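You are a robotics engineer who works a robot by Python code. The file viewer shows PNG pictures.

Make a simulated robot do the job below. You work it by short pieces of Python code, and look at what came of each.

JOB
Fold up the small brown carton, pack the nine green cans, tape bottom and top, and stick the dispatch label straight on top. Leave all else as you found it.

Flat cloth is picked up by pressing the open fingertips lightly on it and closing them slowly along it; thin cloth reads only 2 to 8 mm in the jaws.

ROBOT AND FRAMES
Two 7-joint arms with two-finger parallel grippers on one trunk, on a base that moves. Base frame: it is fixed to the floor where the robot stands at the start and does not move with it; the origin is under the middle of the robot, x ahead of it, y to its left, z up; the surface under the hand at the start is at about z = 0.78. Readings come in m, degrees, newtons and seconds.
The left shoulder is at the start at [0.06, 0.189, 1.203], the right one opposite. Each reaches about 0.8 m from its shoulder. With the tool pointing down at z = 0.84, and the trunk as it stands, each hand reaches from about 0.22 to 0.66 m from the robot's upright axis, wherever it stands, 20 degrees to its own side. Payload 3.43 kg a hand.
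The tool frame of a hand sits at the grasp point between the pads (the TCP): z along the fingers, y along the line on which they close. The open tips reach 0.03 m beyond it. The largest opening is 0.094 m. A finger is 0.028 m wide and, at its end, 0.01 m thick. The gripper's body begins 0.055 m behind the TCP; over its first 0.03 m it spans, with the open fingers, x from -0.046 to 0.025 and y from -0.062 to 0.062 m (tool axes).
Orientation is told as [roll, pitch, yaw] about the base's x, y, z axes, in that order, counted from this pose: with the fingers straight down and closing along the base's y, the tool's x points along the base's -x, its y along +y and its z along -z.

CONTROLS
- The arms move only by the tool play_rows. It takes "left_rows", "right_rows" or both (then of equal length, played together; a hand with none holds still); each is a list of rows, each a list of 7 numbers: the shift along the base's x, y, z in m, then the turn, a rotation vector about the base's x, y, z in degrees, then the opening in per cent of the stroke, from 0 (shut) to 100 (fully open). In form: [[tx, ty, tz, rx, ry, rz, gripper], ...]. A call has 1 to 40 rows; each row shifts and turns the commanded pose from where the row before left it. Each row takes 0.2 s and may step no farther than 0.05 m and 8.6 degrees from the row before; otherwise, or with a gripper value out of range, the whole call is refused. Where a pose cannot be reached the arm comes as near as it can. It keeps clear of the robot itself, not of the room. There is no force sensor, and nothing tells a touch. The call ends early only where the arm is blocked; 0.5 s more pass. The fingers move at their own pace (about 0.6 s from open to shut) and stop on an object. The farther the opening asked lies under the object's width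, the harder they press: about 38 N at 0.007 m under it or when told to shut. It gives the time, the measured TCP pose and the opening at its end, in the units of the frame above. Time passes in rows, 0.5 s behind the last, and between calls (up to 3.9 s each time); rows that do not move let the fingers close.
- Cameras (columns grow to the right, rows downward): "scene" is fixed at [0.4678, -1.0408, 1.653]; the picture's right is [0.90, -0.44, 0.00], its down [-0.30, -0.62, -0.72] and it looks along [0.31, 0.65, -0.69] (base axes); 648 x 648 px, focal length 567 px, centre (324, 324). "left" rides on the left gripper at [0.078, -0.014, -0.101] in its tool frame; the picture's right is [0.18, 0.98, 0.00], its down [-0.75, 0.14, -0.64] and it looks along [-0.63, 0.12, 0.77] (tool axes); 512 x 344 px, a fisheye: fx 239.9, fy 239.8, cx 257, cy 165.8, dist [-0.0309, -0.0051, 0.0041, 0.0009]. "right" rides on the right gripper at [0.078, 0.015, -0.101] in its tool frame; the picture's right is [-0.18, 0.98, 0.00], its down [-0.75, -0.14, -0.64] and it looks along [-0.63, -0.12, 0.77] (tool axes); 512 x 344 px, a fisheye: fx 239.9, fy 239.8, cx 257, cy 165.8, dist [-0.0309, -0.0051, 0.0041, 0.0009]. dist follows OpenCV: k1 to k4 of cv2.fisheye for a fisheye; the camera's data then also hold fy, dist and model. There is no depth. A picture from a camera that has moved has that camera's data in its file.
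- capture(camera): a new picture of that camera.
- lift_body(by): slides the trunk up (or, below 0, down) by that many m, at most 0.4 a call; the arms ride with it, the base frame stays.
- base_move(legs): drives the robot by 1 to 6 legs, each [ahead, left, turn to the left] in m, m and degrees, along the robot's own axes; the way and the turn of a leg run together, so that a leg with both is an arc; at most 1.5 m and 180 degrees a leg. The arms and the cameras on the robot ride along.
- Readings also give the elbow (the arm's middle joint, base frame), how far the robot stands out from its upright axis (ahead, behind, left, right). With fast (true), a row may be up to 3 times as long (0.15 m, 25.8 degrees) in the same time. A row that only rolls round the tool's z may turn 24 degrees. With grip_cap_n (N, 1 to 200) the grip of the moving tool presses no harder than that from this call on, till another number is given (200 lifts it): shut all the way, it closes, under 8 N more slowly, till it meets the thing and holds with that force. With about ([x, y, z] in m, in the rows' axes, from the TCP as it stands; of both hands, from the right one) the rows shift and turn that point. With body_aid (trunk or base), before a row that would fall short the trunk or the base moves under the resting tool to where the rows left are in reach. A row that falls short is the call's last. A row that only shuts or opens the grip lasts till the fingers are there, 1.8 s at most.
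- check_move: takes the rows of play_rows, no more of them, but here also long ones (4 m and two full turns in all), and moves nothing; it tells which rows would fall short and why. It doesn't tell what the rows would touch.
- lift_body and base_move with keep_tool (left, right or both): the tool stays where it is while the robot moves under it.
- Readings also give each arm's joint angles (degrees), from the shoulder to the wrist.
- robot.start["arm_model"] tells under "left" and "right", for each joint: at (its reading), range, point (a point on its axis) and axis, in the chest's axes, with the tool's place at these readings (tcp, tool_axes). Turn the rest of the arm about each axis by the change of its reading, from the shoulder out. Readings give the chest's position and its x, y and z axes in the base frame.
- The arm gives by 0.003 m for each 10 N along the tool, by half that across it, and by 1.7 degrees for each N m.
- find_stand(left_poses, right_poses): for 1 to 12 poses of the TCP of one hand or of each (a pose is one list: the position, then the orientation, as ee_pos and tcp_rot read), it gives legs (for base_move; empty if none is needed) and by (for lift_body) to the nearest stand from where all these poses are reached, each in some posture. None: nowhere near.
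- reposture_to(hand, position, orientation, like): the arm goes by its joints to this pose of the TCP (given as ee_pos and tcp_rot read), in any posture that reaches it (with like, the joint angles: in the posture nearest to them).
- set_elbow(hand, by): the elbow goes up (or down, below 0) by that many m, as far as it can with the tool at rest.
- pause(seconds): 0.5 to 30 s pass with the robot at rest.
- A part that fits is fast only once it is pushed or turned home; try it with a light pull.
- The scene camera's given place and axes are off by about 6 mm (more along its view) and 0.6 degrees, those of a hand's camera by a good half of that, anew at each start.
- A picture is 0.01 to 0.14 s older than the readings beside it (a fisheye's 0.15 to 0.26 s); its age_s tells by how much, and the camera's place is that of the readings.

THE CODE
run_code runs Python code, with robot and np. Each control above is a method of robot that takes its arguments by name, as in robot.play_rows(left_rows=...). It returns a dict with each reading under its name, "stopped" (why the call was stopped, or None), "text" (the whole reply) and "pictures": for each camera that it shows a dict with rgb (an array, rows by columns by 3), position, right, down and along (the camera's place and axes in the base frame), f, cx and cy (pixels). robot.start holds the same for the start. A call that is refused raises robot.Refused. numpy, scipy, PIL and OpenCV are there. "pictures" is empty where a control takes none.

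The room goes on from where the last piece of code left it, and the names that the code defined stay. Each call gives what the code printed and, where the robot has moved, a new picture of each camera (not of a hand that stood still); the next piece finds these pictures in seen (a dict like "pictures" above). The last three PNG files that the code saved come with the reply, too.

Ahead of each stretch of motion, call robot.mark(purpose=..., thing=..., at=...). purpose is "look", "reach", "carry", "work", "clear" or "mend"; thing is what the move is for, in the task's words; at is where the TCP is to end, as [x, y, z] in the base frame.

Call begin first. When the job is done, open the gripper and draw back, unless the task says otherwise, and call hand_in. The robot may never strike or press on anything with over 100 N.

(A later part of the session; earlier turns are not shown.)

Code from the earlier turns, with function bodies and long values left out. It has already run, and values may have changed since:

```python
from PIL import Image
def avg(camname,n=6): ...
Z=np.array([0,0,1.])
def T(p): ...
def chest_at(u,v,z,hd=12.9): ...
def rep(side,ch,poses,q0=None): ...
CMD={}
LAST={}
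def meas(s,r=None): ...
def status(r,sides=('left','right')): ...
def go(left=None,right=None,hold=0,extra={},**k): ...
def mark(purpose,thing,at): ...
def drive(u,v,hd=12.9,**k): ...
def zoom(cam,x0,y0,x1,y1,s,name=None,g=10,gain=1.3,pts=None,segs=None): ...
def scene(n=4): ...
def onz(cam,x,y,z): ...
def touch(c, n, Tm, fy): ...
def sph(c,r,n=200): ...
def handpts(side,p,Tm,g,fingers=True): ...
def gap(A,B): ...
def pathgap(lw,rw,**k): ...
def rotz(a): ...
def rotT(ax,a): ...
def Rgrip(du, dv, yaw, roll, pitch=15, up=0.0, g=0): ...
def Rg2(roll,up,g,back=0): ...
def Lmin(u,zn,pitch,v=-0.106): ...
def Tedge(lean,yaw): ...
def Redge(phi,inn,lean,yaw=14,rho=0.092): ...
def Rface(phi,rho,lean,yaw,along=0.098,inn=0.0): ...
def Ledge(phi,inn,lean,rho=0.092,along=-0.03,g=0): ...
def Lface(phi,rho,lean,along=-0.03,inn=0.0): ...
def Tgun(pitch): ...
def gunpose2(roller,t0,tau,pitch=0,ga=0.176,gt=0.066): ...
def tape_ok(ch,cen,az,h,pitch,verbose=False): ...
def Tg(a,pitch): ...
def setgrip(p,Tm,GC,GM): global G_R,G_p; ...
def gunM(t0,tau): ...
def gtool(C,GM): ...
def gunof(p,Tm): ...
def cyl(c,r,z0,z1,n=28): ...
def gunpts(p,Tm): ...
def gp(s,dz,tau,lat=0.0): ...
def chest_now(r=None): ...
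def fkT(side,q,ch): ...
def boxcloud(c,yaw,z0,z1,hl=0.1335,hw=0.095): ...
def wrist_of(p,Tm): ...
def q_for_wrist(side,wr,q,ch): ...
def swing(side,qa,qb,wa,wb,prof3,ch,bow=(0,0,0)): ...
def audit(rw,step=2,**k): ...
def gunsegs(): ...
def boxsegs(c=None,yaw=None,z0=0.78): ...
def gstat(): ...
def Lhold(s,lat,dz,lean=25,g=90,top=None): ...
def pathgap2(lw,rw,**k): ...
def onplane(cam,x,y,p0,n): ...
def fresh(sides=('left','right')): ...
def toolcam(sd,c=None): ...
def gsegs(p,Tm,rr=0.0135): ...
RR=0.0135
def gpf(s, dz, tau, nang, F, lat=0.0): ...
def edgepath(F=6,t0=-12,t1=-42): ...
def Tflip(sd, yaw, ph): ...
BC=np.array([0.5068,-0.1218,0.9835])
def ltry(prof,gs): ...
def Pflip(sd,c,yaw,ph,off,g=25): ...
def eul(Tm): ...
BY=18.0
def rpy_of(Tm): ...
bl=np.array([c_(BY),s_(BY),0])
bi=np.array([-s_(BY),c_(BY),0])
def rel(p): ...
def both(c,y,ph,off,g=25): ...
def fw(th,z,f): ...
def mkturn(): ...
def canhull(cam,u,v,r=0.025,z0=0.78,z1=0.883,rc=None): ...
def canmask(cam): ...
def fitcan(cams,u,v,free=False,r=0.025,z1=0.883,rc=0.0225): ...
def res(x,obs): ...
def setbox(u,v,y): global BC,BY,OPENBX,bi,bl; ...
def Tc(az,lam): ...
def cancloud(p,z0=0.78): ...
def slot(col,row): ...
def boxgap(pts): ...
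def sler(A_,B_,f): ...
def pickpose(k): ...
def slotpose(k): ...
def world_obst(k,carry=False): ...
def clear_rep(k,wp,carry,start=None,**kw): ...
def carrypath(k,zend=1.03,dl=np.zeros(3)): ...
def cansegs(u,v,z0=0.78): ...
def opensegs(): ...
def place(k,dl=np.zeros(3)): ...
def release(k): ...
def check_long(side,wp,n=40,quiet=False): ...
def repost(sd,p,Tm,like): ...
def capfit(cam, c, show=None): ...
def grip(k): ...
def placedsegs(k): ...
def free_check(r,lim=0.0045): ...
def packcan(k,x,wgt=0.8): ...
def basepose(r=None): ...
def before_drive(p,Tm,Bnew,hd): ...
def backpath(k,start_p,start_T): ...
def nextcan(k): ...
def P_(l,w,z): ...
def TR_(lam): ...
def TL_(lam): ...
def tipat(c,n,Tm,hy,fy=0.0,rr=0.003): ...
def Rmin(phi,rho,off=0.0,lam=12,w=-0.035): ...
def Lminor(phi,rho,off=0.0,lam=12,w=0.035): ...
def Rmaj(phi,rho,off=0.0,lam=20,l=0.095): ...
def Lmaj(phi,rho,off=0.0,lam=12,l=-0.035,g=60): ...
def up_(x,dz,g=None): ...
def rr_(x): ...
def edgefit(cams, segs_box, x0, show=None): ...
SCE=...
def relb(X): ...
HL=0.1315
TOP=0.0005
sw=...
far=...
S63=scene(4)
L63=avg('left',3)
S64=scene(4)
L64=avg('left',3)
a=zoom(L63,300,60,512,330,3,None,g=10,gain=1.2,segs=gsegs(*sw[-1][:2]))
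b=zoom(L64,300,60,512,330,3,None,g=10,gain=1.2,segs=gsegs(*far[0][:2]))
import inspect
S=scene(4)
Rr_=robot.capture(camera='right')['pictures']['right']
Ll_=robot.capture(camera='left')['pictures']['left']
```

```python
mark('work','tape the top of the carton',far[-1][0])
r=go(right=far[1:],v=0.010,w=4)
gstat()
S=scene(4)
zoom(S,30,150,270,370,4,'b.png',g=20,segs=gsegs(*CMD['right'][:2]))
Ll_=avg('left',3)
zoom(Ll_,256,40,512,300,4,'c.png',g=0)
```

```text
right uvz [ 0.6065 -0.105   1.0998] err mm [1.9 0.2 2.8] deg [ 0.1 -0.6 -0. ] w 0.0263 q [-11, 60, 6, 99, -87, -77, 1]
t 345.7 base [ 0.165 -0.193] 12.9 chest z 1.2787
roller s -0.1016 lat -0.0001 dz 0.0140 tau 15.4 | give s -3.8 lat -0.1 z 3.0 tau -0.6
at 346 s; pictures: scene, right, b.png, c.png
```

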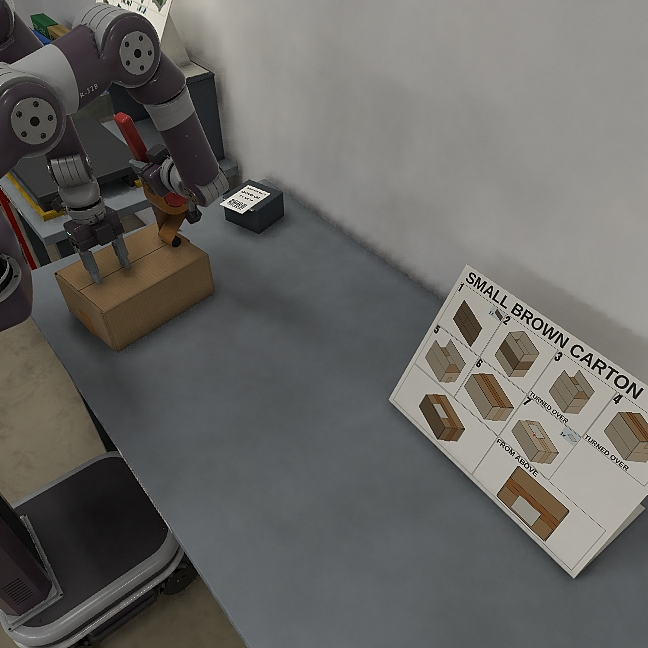

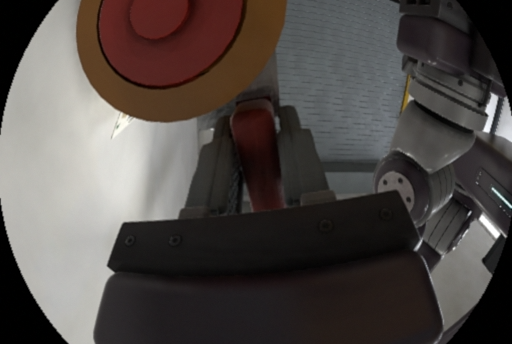

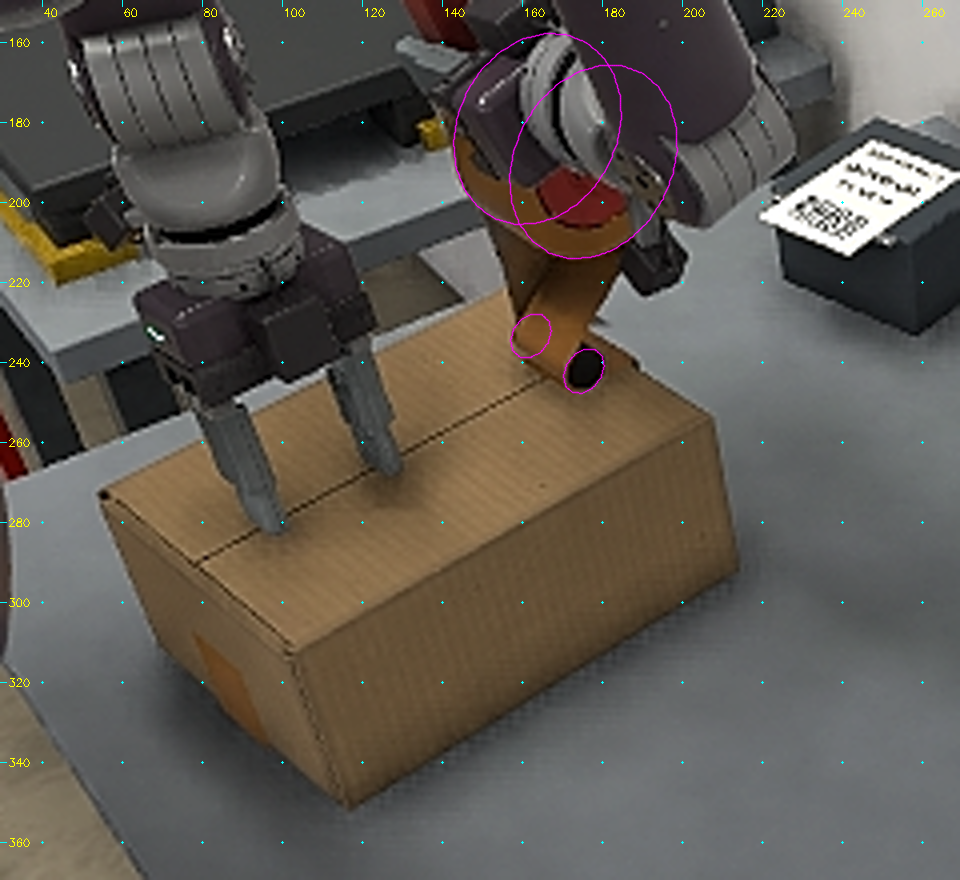

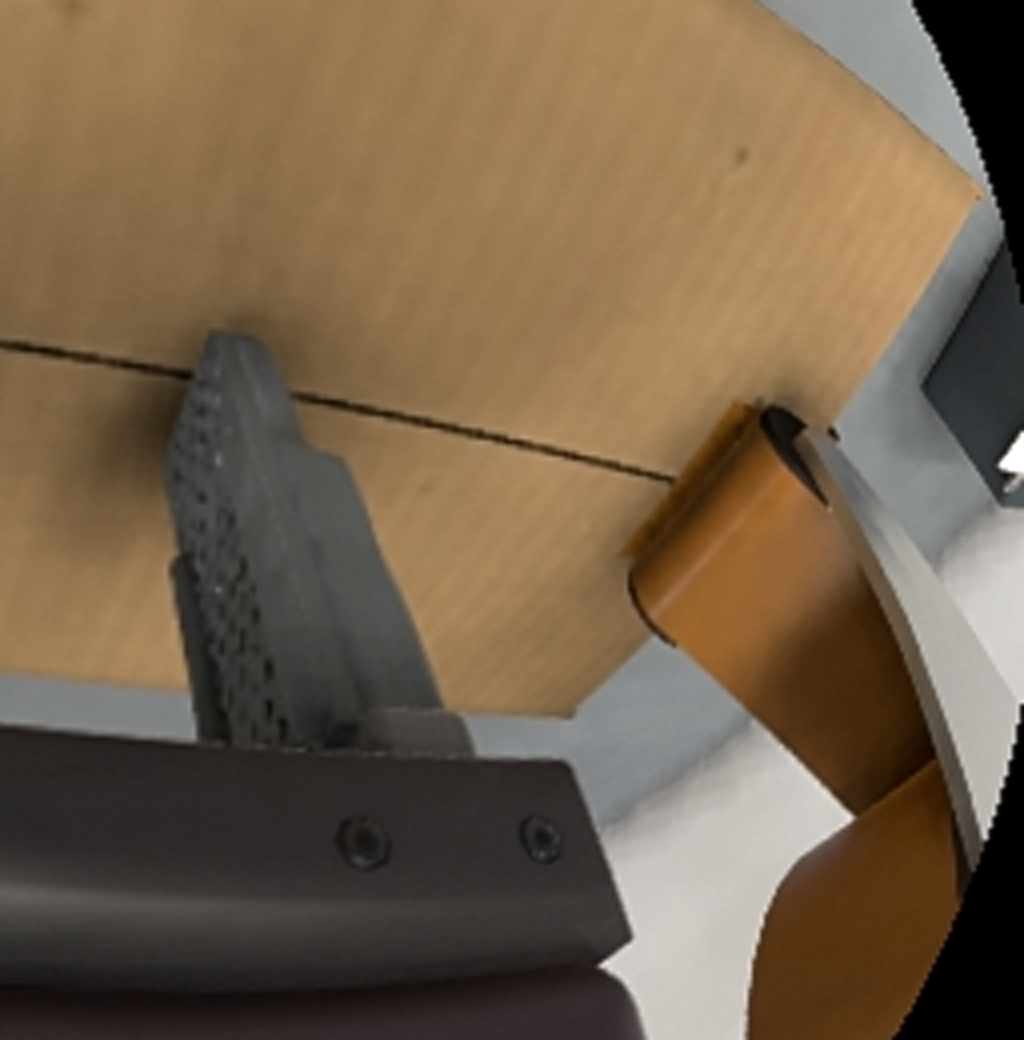

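```python
H=Lhold(0,0.064,-0.0045)
pl,Tl,gl=CMD['left']
mid=(np.array(pl)*0.5+H[0]*0.5+Z*0.016, sler(Tl,H[1],0.5),75)
lw=[(pl+Z*0.012+bi*0.003,sler(Tl,H[1],0.1),62),mid,(H[0]+Z*0.012,H[1],90),H]
print(H[0]); check_long('left',lw); print(pathgap2(lw,None,v=0.02,w=6))
for s in np.arange(-0.1,0.14,0.03):
    p,Tm,_=gpf(s,TOP+RR,5 if s<0.1 else -9,0,12)
    print(round(s,3), int(1000*gap(handpts('left',*H),np.vstack([gunpts(p,Tm),handpts('right',p,Tm,28)]))))
```

```text
[ 0.51039601 -0.03226927  0.92461911]
every row is in reach  | waypoint rows 
[54, 53, 45, 44, 43, 40, 41]
-0.1 39
-0.07 22
-0.04 24
-0.01 31
0.02 23
0.05 24
0.08 30
0.11 56
0.14 76
at 346 s; pictures: scene
```

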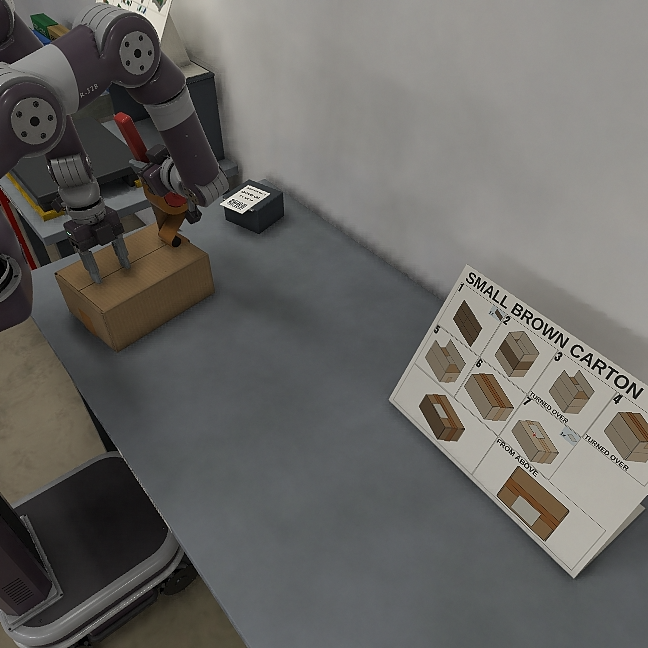

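```python
mark('work','steady the carton beside the seam',H[0])
r=go(left=lw,v=0.022,w=6)
S=scene(4)
zoom(S,30,150,270,370,4,'b.png',g=20,segs=gsegs(*CMD['right'][:2])+boxsegs(BC,BY) if False else gsegs(*CMD['right'][:2]))
```

```text
left uvz [ 0.5111 -0.0337  0.9291] err mm [ 0.7 -1.5  4.5] deg [-0.3  0.  -0.1] w 0.0845 q [12, 23, 71, 81, -105, -26, 12]
t 347.3 base [ 0.165 -0.193] 12.9 chest z 1.2785
at 347 s; pictures: scene, left, b.png
```

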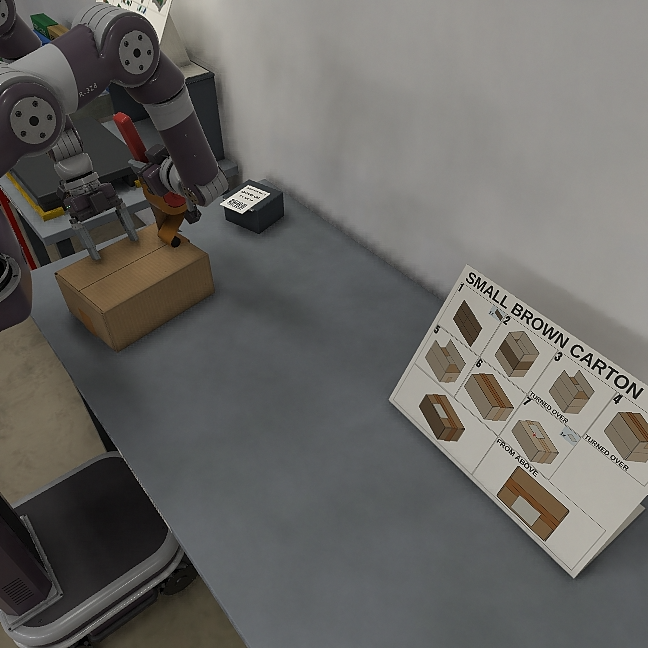

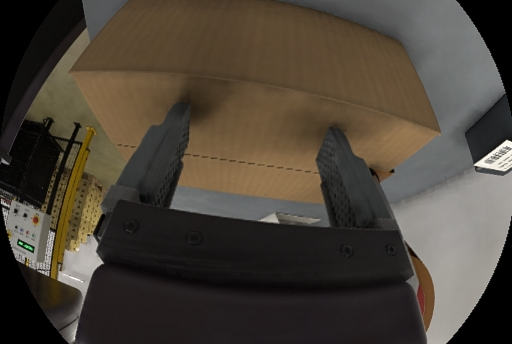

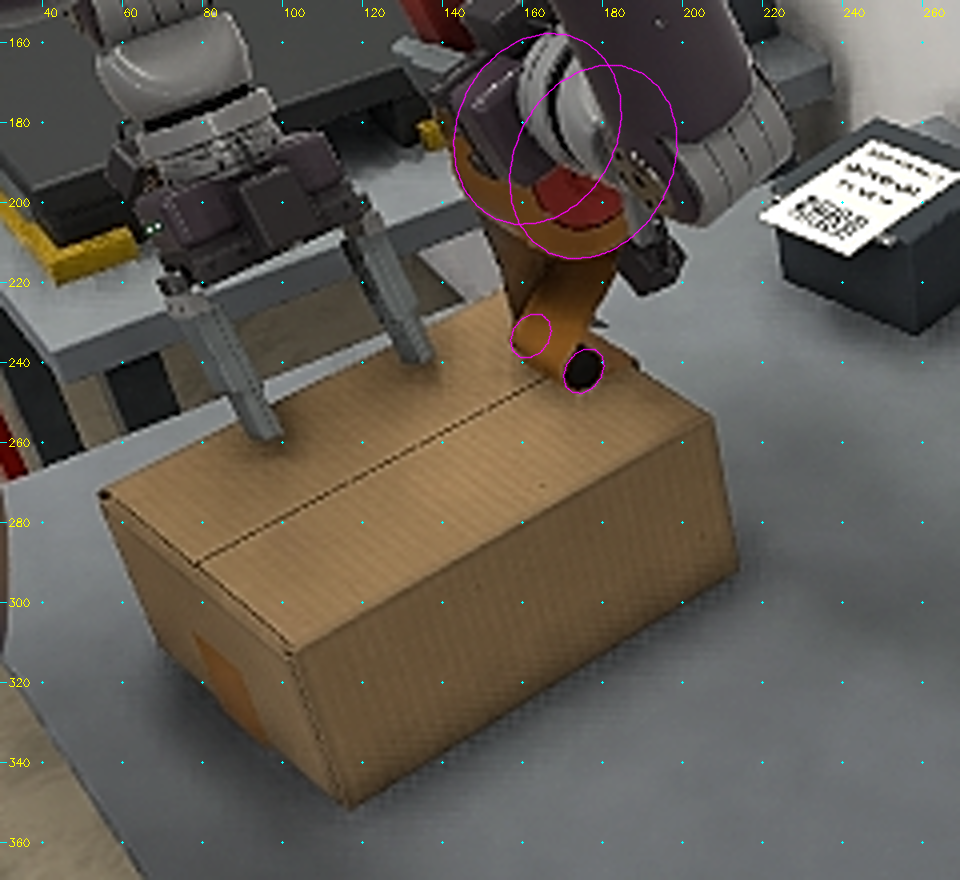

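```python
st=[gpf(s,TOP+RR,t,0,F) for s,t,F in [(-0.08,8,12),(-0.04,3,11),(0.0,0,10),(0.04,-3,9),(0.08,-6,8),(0.11,-9,6)]]
near=edgepath()+[gpf(HL+RR,-0.022,-44,90,7),gpf(HL+RR,-0.04,-45,90,7),gpf(HL+RR,-0.063,-45,90,7)]
cut=[gp(0.16,-0.068,-25),gp(0.197,-0.085,0),gp(0.238,-0.10,23),gp(0.274,-0.115,45)]
check_long('right',st); check_long('right',st+near)
q0=np.array(LAST['r']['right_joint angles']); ql=np.array(LAST['r']['left_joint angles'])
for ub in (0.165,0.05,-0.025,-0.08):
    vb=-0.193+(ub-0.165)*np.tan(np.radians(BY))
    ch=chest_at(ub,vb,1.278); print('base',ub,round(vb,3))
    rep('right',ch,[(str(i),p,Tm) for i,(p,Tm,g) in enumerate(st+near+cut) if i in (0,2,4,5,8,10,13,14,15,16,17)],q0)
    rep('left',ch,[('hold',H[0],H[1])],ql)
print([np.round(p,3) for p,_,_ in st+near+cut])
```

```text
right hand would fall short: row 32, 33, 34, 35, 36, 37, 38, 39, 40 (row 32: the arm would meet the robot's body; short by 0.005 m and 0.0 degrees; the last pose is in reach with the trunk moved by 0.1 m; with body_aid t  | waypoint rows [6, 14, 21, 28, 35, 40]
right hand would fall short: row 17, 18, 19, 20, 21, 22, 23, 24, 26, 27, 28, 29, 30, 31, 32, 33, 34, 35, 36, 37, 38, 39, 40 (row 17: the arm would meet the robot's body; short by 0.01 m and 1.0 degrees; another posture o  | waypoint rows [3, 7, 11, 15, 18, 21, 23, 26, 29, 32, 35, 37, 38, 40]
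base 0.165 -0.193
  right 0 [-11.  55.  13. 106. -83. -78. -16.] 0.0 0.0
  right 2 [-13.  45.  32. 117. -76. -83. -44.] 0.0 0.0
  right 4 [-17.  38.  55. 118. -71. -90. -67.] 0.0 0.0
  right 5 [-21.  35.  67. 115. -68. -95. -74.] 0.0 0.0
  right 8 [ -44.   37.   94.   93.  -50. -114.  -89.] 4.6 1.3
  right 10 [ -37.   57.   94.   76.  -60. -114. -111.] 19.9 3.8
  right 13 [ -45.   75.   94.   51.  -52. -114. -105.] 20.3 4.5
  right 14 [ -47.   57.   94.   72.  -48. -114.  -85.] 9.8 2.6
  right 15 [ -34.   56.   76.   95.  -60. -105.  -70.] 0.0 0.0
  right 16 [-21.  56.  65. 100. -71. -91. -46.] 0.0 0.0
  right 17 [-17.  64.  55.  94. -79. -84. -17.] 0.0 0.0
  left hold [ 12.  30.  62.  87. -99. -25.   5.] 0.0 0.0
base 0.05 -0.209
  right 0 [-11.  68.   5.  78. -89. -77.   7.] 0.0 0.0
  right 2 [-11.  54.  18. 100. -82. -79. -23.] 0.0 0.0
  right 4 [-13.  46.  33. 112. -76. -83. -48.] 0.0 0.0
  right 5 [-14.  43.  43. 113. -74. -86. -57.] 0.0 0.0
  right 8 [-17.  47.  62. 104. -70. -95. -88.] 0.0 0.0
  right 10 [ -21.   58.   71.   88.  -68. -101. -106.] 0.0 0.0
  right 13 [ -21.   74.   71.   68.  -67. -101. -105.] 0.0 0.0
  right 14 [-19.  60.  68.  85. -69. -96. -86.] 0.0 0.0
  right 15 [-16.  53.  60.  95. -73. -87. -57.] 0.0 0.0
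  right 16 [-14.  55.  50.  95. -79. -82. -27.] 0.0 0.0
  right 17 [-13.  66.  40.  86. -86. -79.   3.] 0.0 0.0
  left hold [  11.   52.   33.   79. -124.  -31.   35.] 0.0 0.0
base -0.025 -0.219
  right 0 [-10.  82.   2.  47. -94. -78.  28.] 0.0 0.0
  right 2 [-11.  59.  20.  79. -85. -77.  -8.] 0.0 0.0
  right 4 [-12.  48.  32.  96. -80. -80. -33.] 0.0 0.0
  right 5 [-12.  45.  38. 101. -77. -82. -43.] 0.0 0.0
  right 8 [-14.  48.  53.  99. -73. -89. -76.] 0.0 0.0
  right 10 [-15.  57.  62.  85. -71. -94. -95.] 0.0 0.0
  right 13 [-15.  72.  63.  67. -71. -94. -96.] 0.0 0.0
  right 14 [-14.  59.  61.  80. -72. -89. -75.] 0.0 0.0
  right 15 [-13.  53.  53.  87. -76. -83. -44.] 0.0 0.0
  right 16 [-12.  57.  44.  85. -83. -79. -13.] 0.0 0.0
  right 17 [-12.  70.  34.  75. -89. -79.  18.] 0.0 0.0
  left hold [  10.   66.   18.   65. -138.  -40.   53.] 0.0 0.0
base -0.08 -0.226
  right 0 [-10. 109. -15.  13. -99. -79.  53.] 22.4 1.1
  right 2 [-10. 124. -24.   4. -97. -89.  48.] 33.1 9.7
  right 4 [ -11.  130.  -24.    4.  -94. -100.   36.] 78.5 22.7
  right 5 [ -11.  133.  -24.    4.  -92. -103.   30.] 95.9 27.3
  right 8 [ -13.  146.  -24.    4.  -84. -107.   -2.] 117.4 32.9
  right 10 [ -14.  154.  -24.    4.  -81. -106.  -25.] 110.1 31.0
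  right 13 [ -12.  154.  -24.    4.  -90. -101.  -28.] 91.6 26.4
  right 14 [ -12.  154.  -24.    4.  -85. -103.   -8.] 97.9 28.0
  right 15 [ -12.  154.  -24.    4.  -82. -102.   18.] 99.6 28.3
  right 16 [ -12.  154.  -24.    4.  -81. -100.   42.] 90.5 25.8
  right 17 [-11. 154. -24.   4. -83. -96.  63.] 69.8 20.2
  left hold [  10.   79.    8.   49. -147.  -50.   65.] 0.0 0.0
[array([ 0.559, -0.111,  1.093]), array([ 0.503, -0.119,  1.088]), array([ 0.453, -0.126,  1.085]), array([ 0.405, -0.132,  1.081]), array([ 0.356, -0.139,  1.077]), array([ 0.319, -0.144,  1.073]), array([ 0.291, -0.148,  1.068]), array([ 0.268, -0.151,  1.053]), array([ 0.247, -0.154,  1.033]), array([ 0.229, -0.156,  1.01 ]), array([ 0.216, -0.158,  0.986]), array([ 0.213, -0.158,  0.961]), array([ 0.212, -0.158,  0.94 ]), array([ 0.212, -0.158,  0.917]), array([ 0.23 , -0.156,  0.962]), array([ 0.261, -0.152,  0.99 ]), array([ 0.295, -0.147,  0.986]), array([ 0.329, -0.143,  0.954])]
at 347 s; pictures: scene
```

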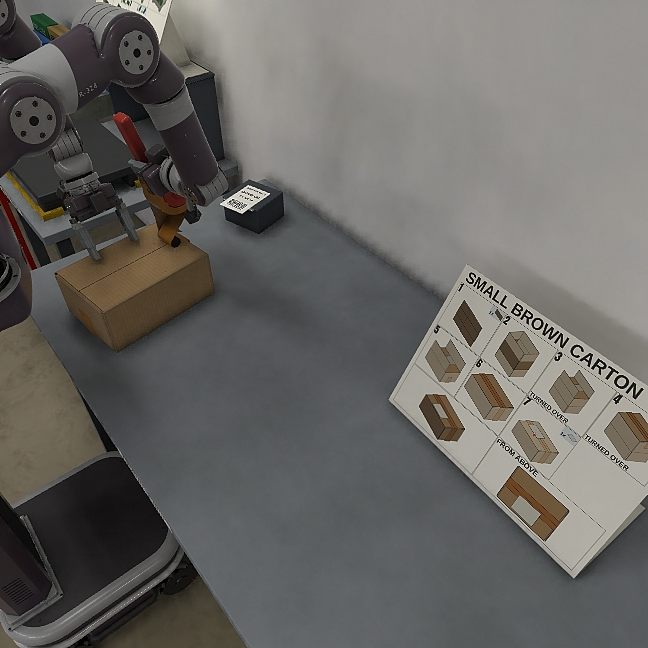

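```python
st1=[gpf(s,TOP+RR,t,0,F) for s,t,F in [(-0.08,8,12),(-0.04,3,11),(0.0,0,10),(0.03,-2,10)]]
check_long('right',st1); print(pathgap2(None,st1,v=0.016,w=4))
mark('work','tape the top seam of the carton',st1[-1][0])
r=go(right=st1,v=0.016,w=4); gstat()
S=scene(4)
zoom(S,30,150,270,370,4,'b.png',g=20,segs=gsegs(*CMD['right'][:2]))
```

```text
every row is in reach  | waypoint rows 
[38, 32, 28, 23, 22, 23, 24, 24, 30, 32, 27, 22, 22]
right uvz [ 0.417  -0.1271  1.0843] err mm [-0.2  3.4  2. ] deg [ 0.2 -0.8  0.1] w 0.0263 q [-14, 49, 29, 126, -74, -86, -57]
t 350.4 base [ 0.165 -0.193] 12.9 chest z 1.2783
roller s 0.0308 lat 0.0038 dz 0.0131 tau -2.8 | give s -2.7 lat 3.8 z 3.1 tau -0.8
at 350 s; pictures: scene, right, b.png
```

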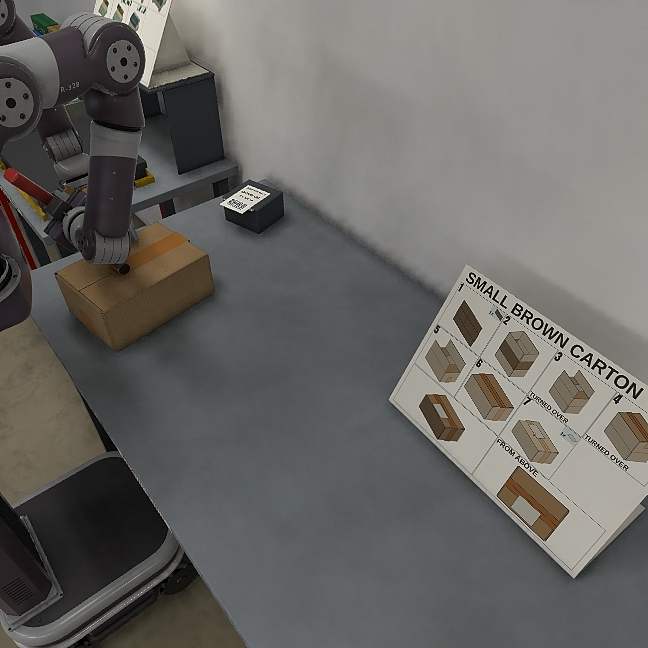

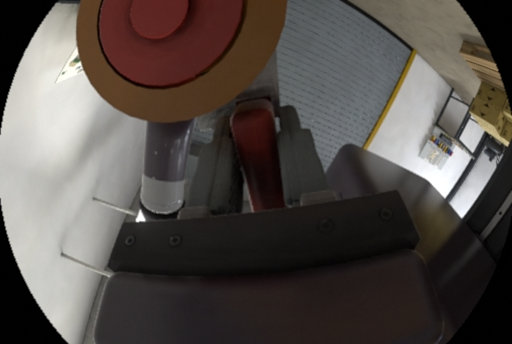

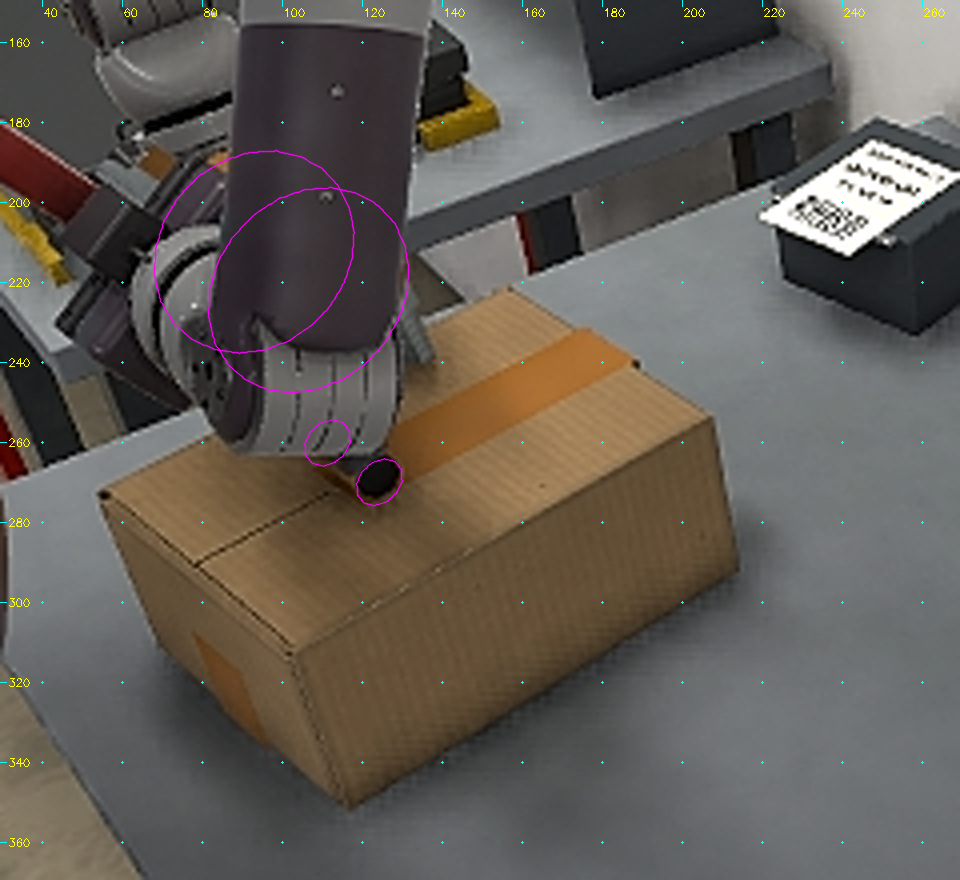

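```python
camR0=toolcam('right'); camL0=toolcam('left')
mark('work','tape the top seam: make room for the stroke',CMD['right'][0])
r=drive(-0.012,-0.212,12.9,keep_tool='both'); status(r); gstat()
print(r['text'][:400])
camR1=toolcam('right'); camL1=toolcam('left')
print('dR',(camR1[0]-camR0[0])*1e3,'dL',(camL1[0]-camL0[0])*1e3)
S=scene(4)
zoom(S,30,150,270,370,4,'b.png',g=20,segs=gsegs(*CMD['right'][:2]))
```

```text
left uvz [ 0.5082 -0.0319  0.9276] err mm [-2.2  0.4  3. ] deg [-0.4 -0.1  0. ] w 0.0845 q [10, 58, 30, 63, -136, -38, 51]
right uvz [ 0.4137 -0.126   1.0831] err mm [-3.6  4.5  0.8] deg [ 0.2 -0.7  0.4] w 0.0263 q [-10, 58, 13, 98, -83, -79, -23]
t 354.4 base [-0.013 -0.207] 12.7 chest z 1.2781
roller s 0.0343 lat 0.0058 dz 0.0117 tau -2.7 | give s 0.8 lat 5.8 z 1.8 tau -0.7
time: 354.4
left_ee_pos: [0.5025, 0.0824, 0.9276]
left_tcp_rot: [0.1, -25.4, -69.4]
left_gripper_width: 0.0845
left_joint angles: [9.5, 57.8, 30.4, 62.8, -136.2, -38.3, 51.2]
left_elbow: [0.3208, 0.1027, 1.3317]
right_ee_pos: [0.4314, -0.0305, 1.0831]
right_tcp_rot: [-72.6, -55.7, 179.9]
right_gripper_width: 0.0263
right_joint angles: [-10.4, 58.3, 13.1, 98.5, -83.0, -78.9, -22.9]
right_elbow: [0.
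dR [-3.56438694  1.54523132  0.60107044] dL [-1.39040101  1.84478224  1.06006203]
at 354 s; pictures: scene, right, b.png
```

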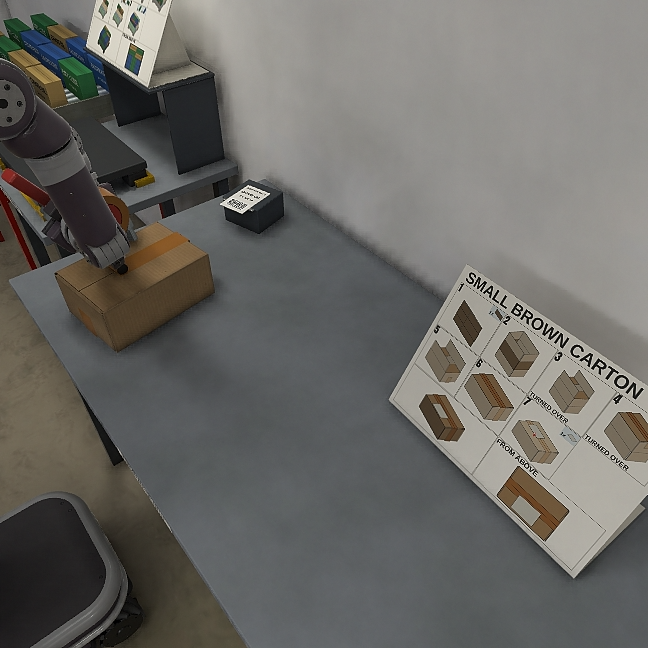

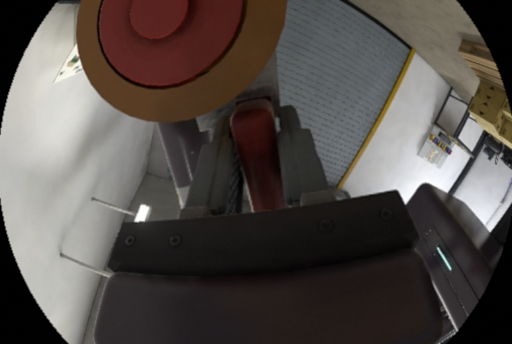

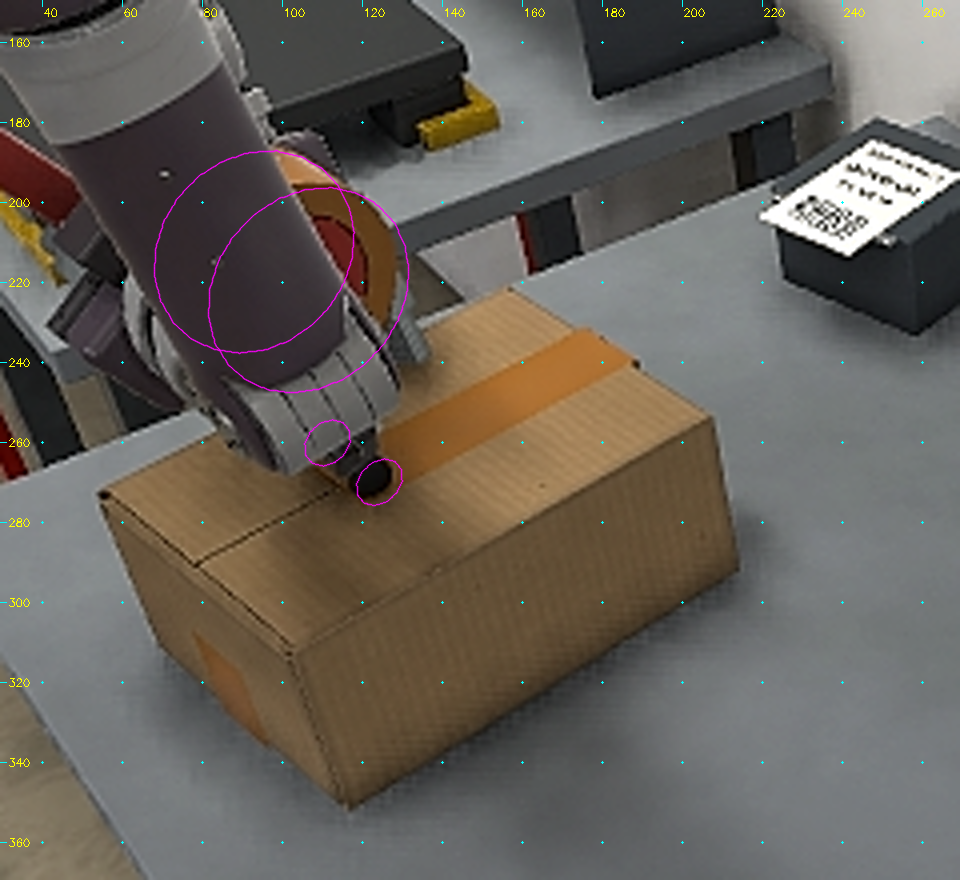

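```python
CMD['right'][0]=CMD['right'][0]+np.array([-0.0033,0.0014,0]); CMD['left'][0]=CMD['left'][0]+np.array([-0.002,0.0017,0])
st2=[gpf(s,TOP+RR,t,0,F) for s,t,F in [(0.07,-5,9),(0.11,-9,7)]]
check_long('right',st2+near+cut); print(pathgap2(None,st2+near,v=0.016,w=4))
mark('work','tape the top seam of the carton',st2[-1][0])
r=go(right=st2,v=0.016,w=4); gstat()
S=scene(4)
zoom(S,0,170,240,390,4,'b.png',g=20,segs=gsegs(*CMD['right'][:2])+boxsegs())
```

```text
every row is in reach  | waypoint rows 
[22, 25, 26, 30, 37, 46, 56, 67, 72, 73, 75, 76, 77, 78, 79, 79, 80, 83, 88, 96, 100]
right uvz [ 0.3194 -0.1417  1.0763] err mm [1.4 2.3 3.8] deg [ 0.2 -0.2  0.3] w 0.0263 q [-11, 52, 25, 113, -78, -83, -49]
t 356.5 base [-0.013 -0.207] 12.7 chest z 1.2785
roller s 0.1106 lat 0.0030 dz 0.0144 tau -9.2 | give s -2.2 lat 3.0 z 4.1 tau -0.2
at 356 s; pictures: scene, right, b.png
```

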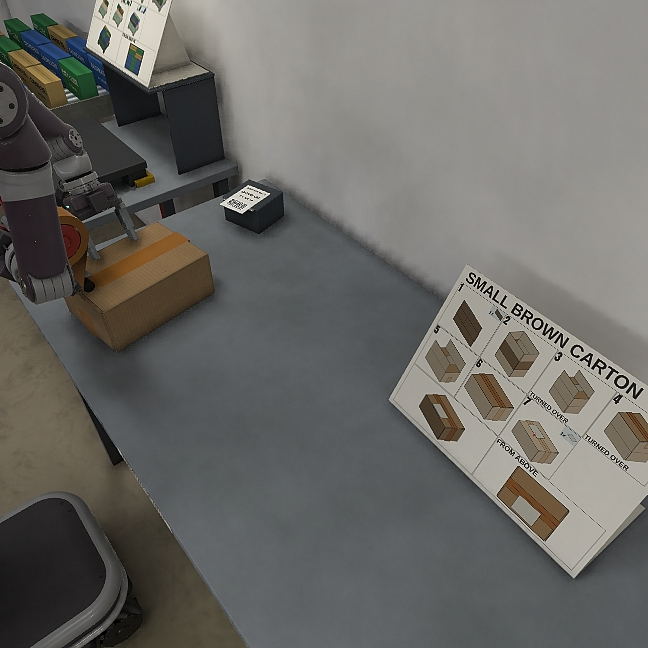

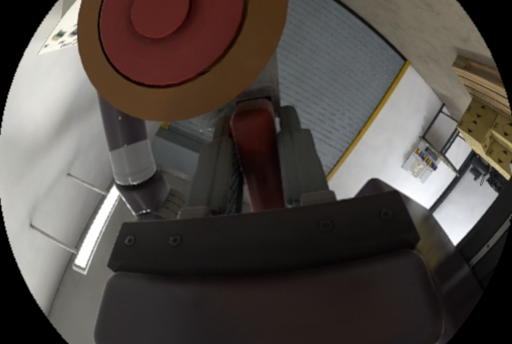

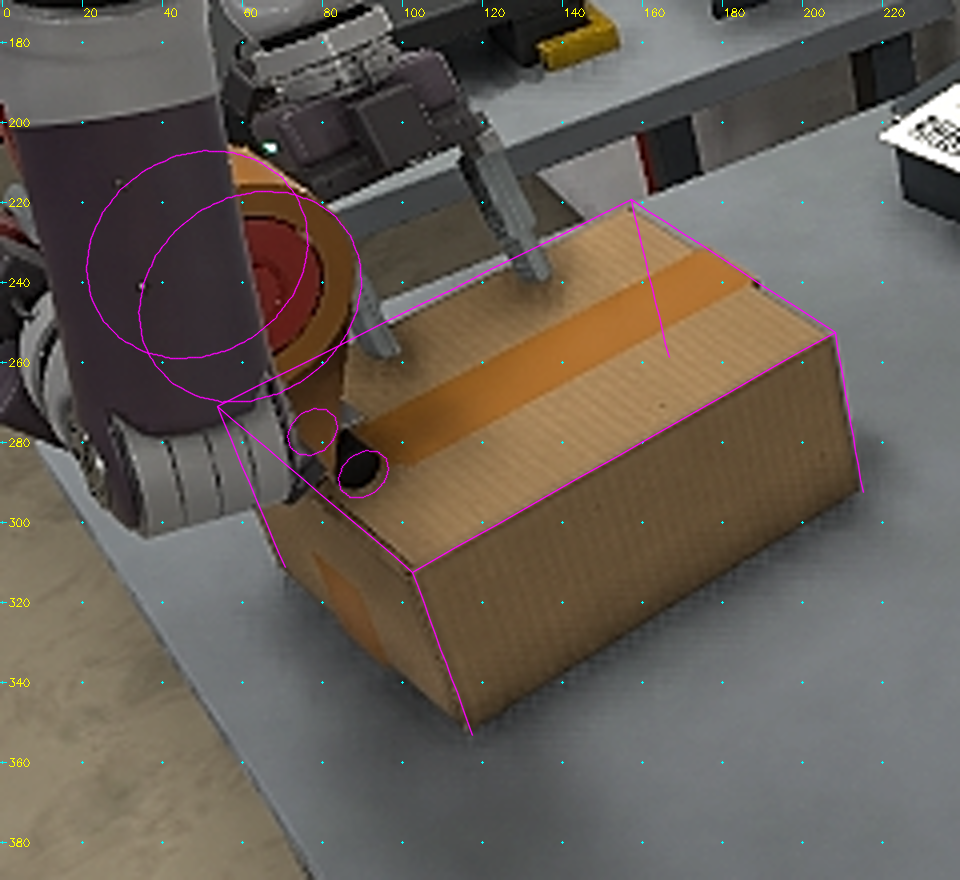

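```python
mark('work','tape over the near edge of the carton',near[5][0])
r=go(right=near[:6],v=0.012,w=4); gstat()
S=scene(4)
zoom(S,0,190,200,390,5,'b.png',g=20,segs=gsegs(*CMD['right'][:2])+boxsegs())
```

```text
right uvz [ 0.2099 -0.1556  0.9655] err mm [-3.2  2.6  4.7] deg [ 0.4 -3.4  0.5] w 0.0273 q [-14, 73, 45, 96, -74, -97, -109]
t 360.0 base [-0.013 -0.207] 12.7 chest z 1.2786
roller s 0.1391 lat 0.0045 dz -0.0032 tau -47.5 | give s -1.7 lat 4.5 z 15.2 tau -3.5
at 360 s; pictures: scene, right, b.png
```

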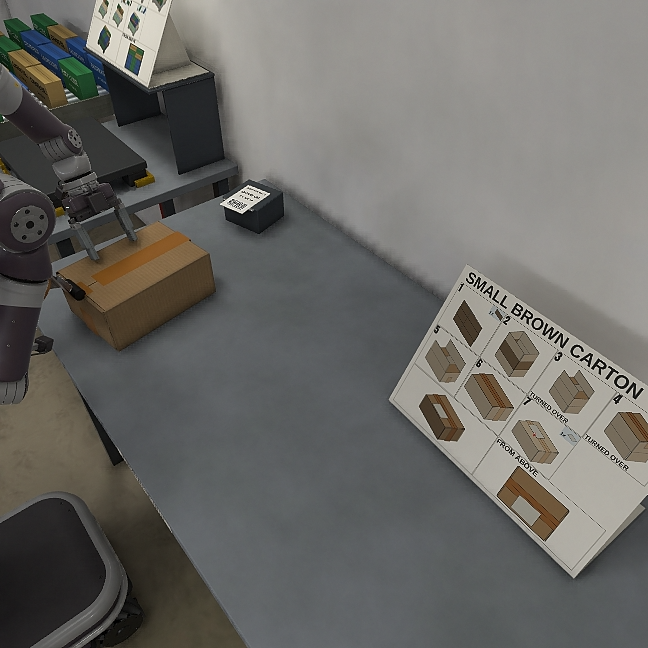

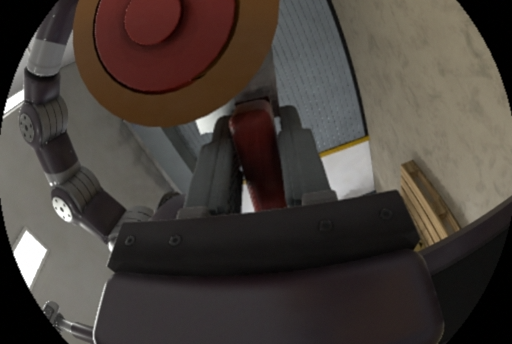

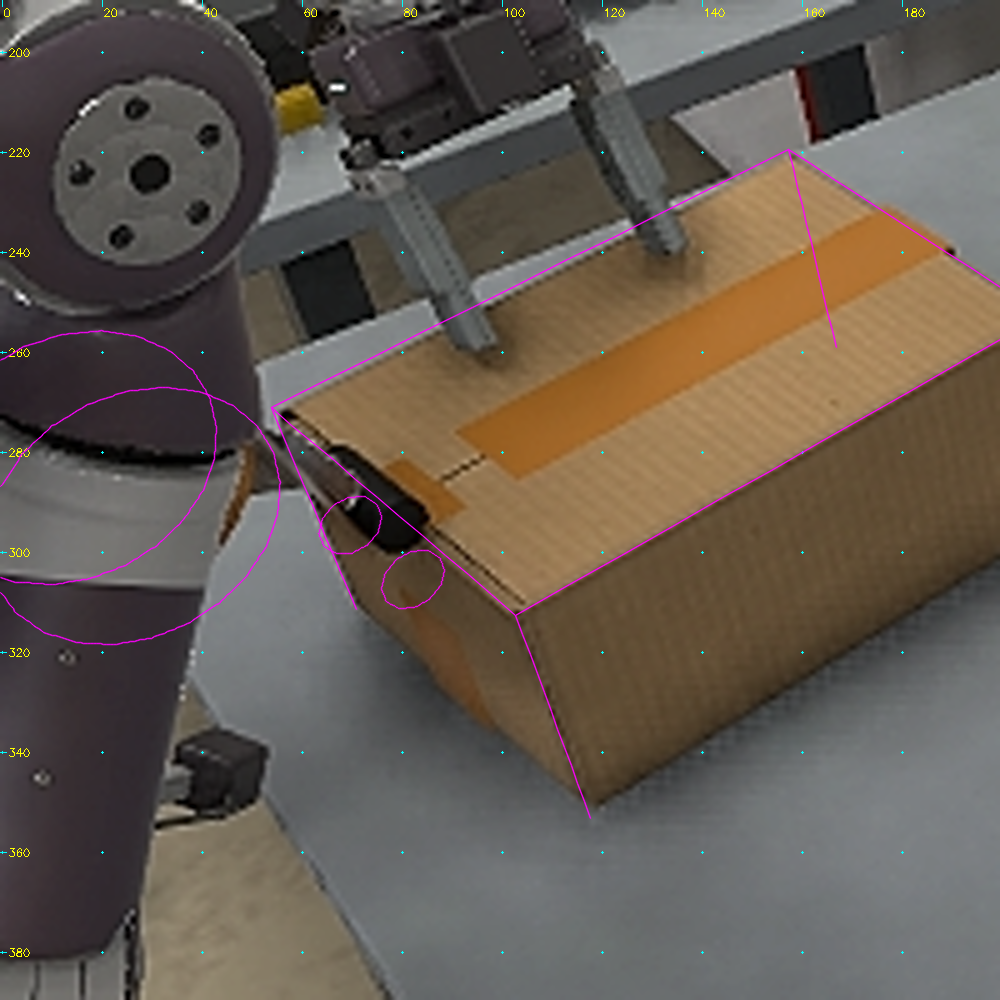

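```python
print(edgefit([S],[SCE],(BC[0],BC[1],BY)), BC, BY)
print([ (np.round(a,3),np.round(b,3)) for a,b in SCE])
for nm,px in [('tape end R',(103.2,285.0)),('tape end L',(90.4,275.8)),('patch start R',(92.5,290.7)),('patch start L',(80.2,280.8)),('far R',(188.6,239.2)),('far L',(176.5,230.5))]:
    p=T(onz(S,px,0.8955)) if True else None
    d=p-BC; print(nm,np.round(p,4),'s %.4f lat %.4f'%(-d@bl,d@bi))
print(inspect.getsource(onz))
zoom(S,50,260,120,330,14,'b.png',g=10,gain=1.8,segs=gsegs(*meas('right')))
Ll_=avg('left',3); zoom(Ll_,40,40,296,260,4,'c.png',g=0)
```

```text
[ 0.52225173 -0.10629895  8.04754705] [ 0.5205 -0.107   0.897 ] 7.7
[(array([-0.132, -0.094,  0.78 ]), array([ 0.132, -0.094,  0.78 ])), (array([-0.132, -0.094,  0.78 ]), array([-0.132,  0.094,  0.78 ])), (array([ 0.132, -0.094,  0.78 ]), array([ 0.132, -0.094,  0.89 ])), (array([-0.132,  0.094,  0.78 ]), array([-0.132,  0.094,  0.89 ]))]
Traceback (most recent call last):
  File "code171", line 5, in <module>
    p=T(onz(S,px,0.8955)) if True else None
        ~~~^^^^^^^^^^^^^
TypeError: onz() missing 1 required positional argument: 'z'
at 360 s; pictures: none, as the robot has not moved
```

```python
for nm,px in [('tape end R',(103.2,285.0)),('tape end L',(90.4,275.8)),('patch start R',(92.5,290.7)),('patch start L',(80.2,280.8)),('far R',(188.6,239.2)),('far L',(176.5,230.5))]:
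    p=onz(S,*px,0.8955); p=T(p)
    d=p-BC; print(nm,np.round(p,4),'s %.4f lat %.4f'%(-d@bl,d@bi))
zoom(S,50,260,120,330,14,'b.png',g=10,gain=1.8,segs=gsegs(*meas('right')))
Ll_=avg('left',3); zoom(Ll_,40,40,296,260,4,'c.png',g=0)
```

```text
tape end R [ 0.3971 -0.2335  0.8955] s 0.1393 lat -0.1089
tape end L [ 0.3993 -0.1877  0.8955] s 0.1309 lat -0.0637
patch start R [ 0.3726 -0.2311  0.8955] s 0.1632 lat -0.1032
patch start L [ 0.3764 -0.1846  0.8955] s 0.1532 lat -0.0576
far R [ 0.6149 -0.254   0.8955] s -0.0739 lat -0.1583
far L [ 0.6212 -0.2067  0.8955] s -0.0865 lat -0.1123
at 360 s; pictures: b.png, c.png
```

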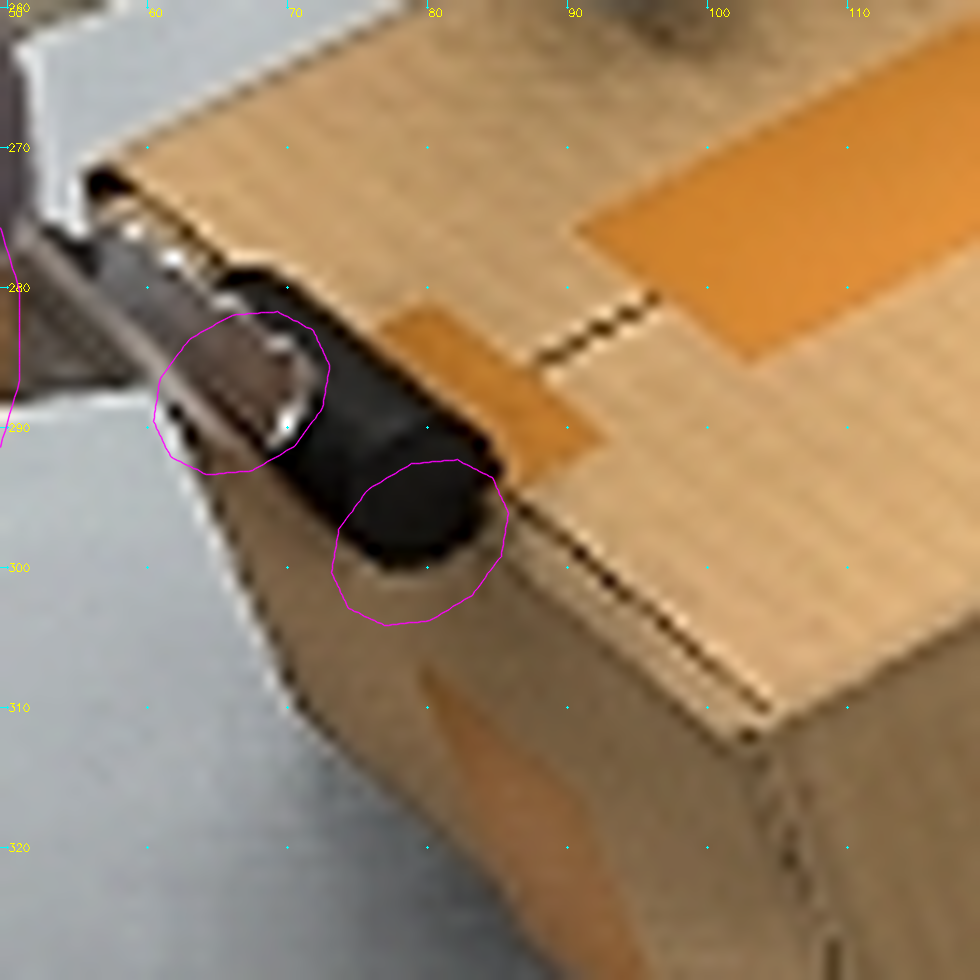

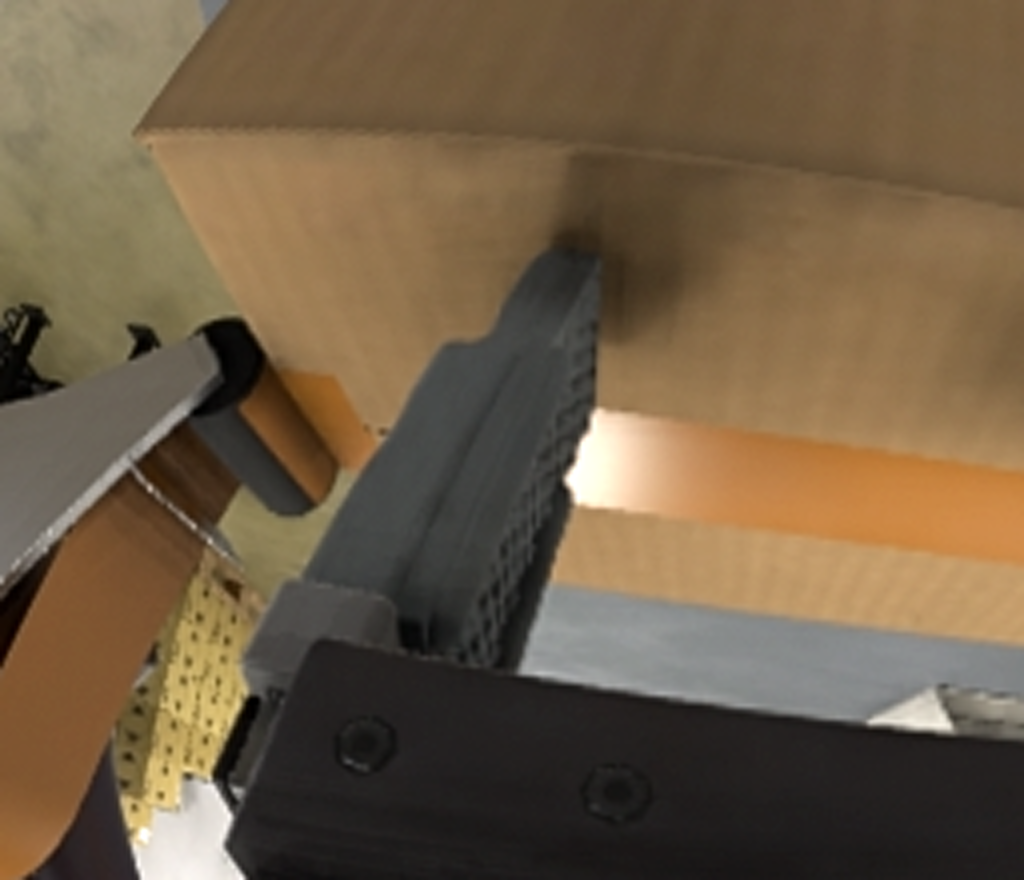

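```python
BC=np.array([0.5223,-0.1063,0.897]); TOP=-0.001
CMD['right'][0]=CMD['right'][0]+np.array([0.001,0.002,0.002])
bk=[gpf(HL+0.004,TOP+RR-0.001,-34,0,6),gpf(0.118,TOP+RR,-26,0,8),gpf(0.103,TOP+RR,-22,0,9),gpf(0.088,TOP+RR,-20,0,9)]
check_long('right',bk); print(pathgap2(None,bk,v=0.012,w=4))
mark('mend','press down the loose piece of top tape',bk[-1][0])
r=go(right=bk,v=0.012,w=4); gstat()
S=scene(4)
zoom(S,0,190,200,390,5,'b.png',g=20,segs=gsegs(*CMD['right'][:2])+boxsegs())
Ll_=avg('left',3); zoom(Ll_,40,40,296,260,4,'c.png',g=0)
```

```text
every row is in reach  | waypoint rows 
[80, 79, 78, 76, 75, 72, 67, 62, 57, 51, 45, 38, 35]
right uvz [ 0.3039 -0.1461  1.0492] err mm [-6.3 -1.6  2. ] deg [-0.   0.2  0.8] w 0.0263 q [-11, 55, 31, 108, -77, -86, -64]
t 362.9 base [-0.013 -0.207] 12.7 chest z 1.2785
roller s 0.0998 lat 0.0008 dz 0.0073 tau -19.8 | give s 7.0 lat 0.8 z 1.7 tau 0.2
at 363 s; pictures: scene, right, b.png, c.png
```

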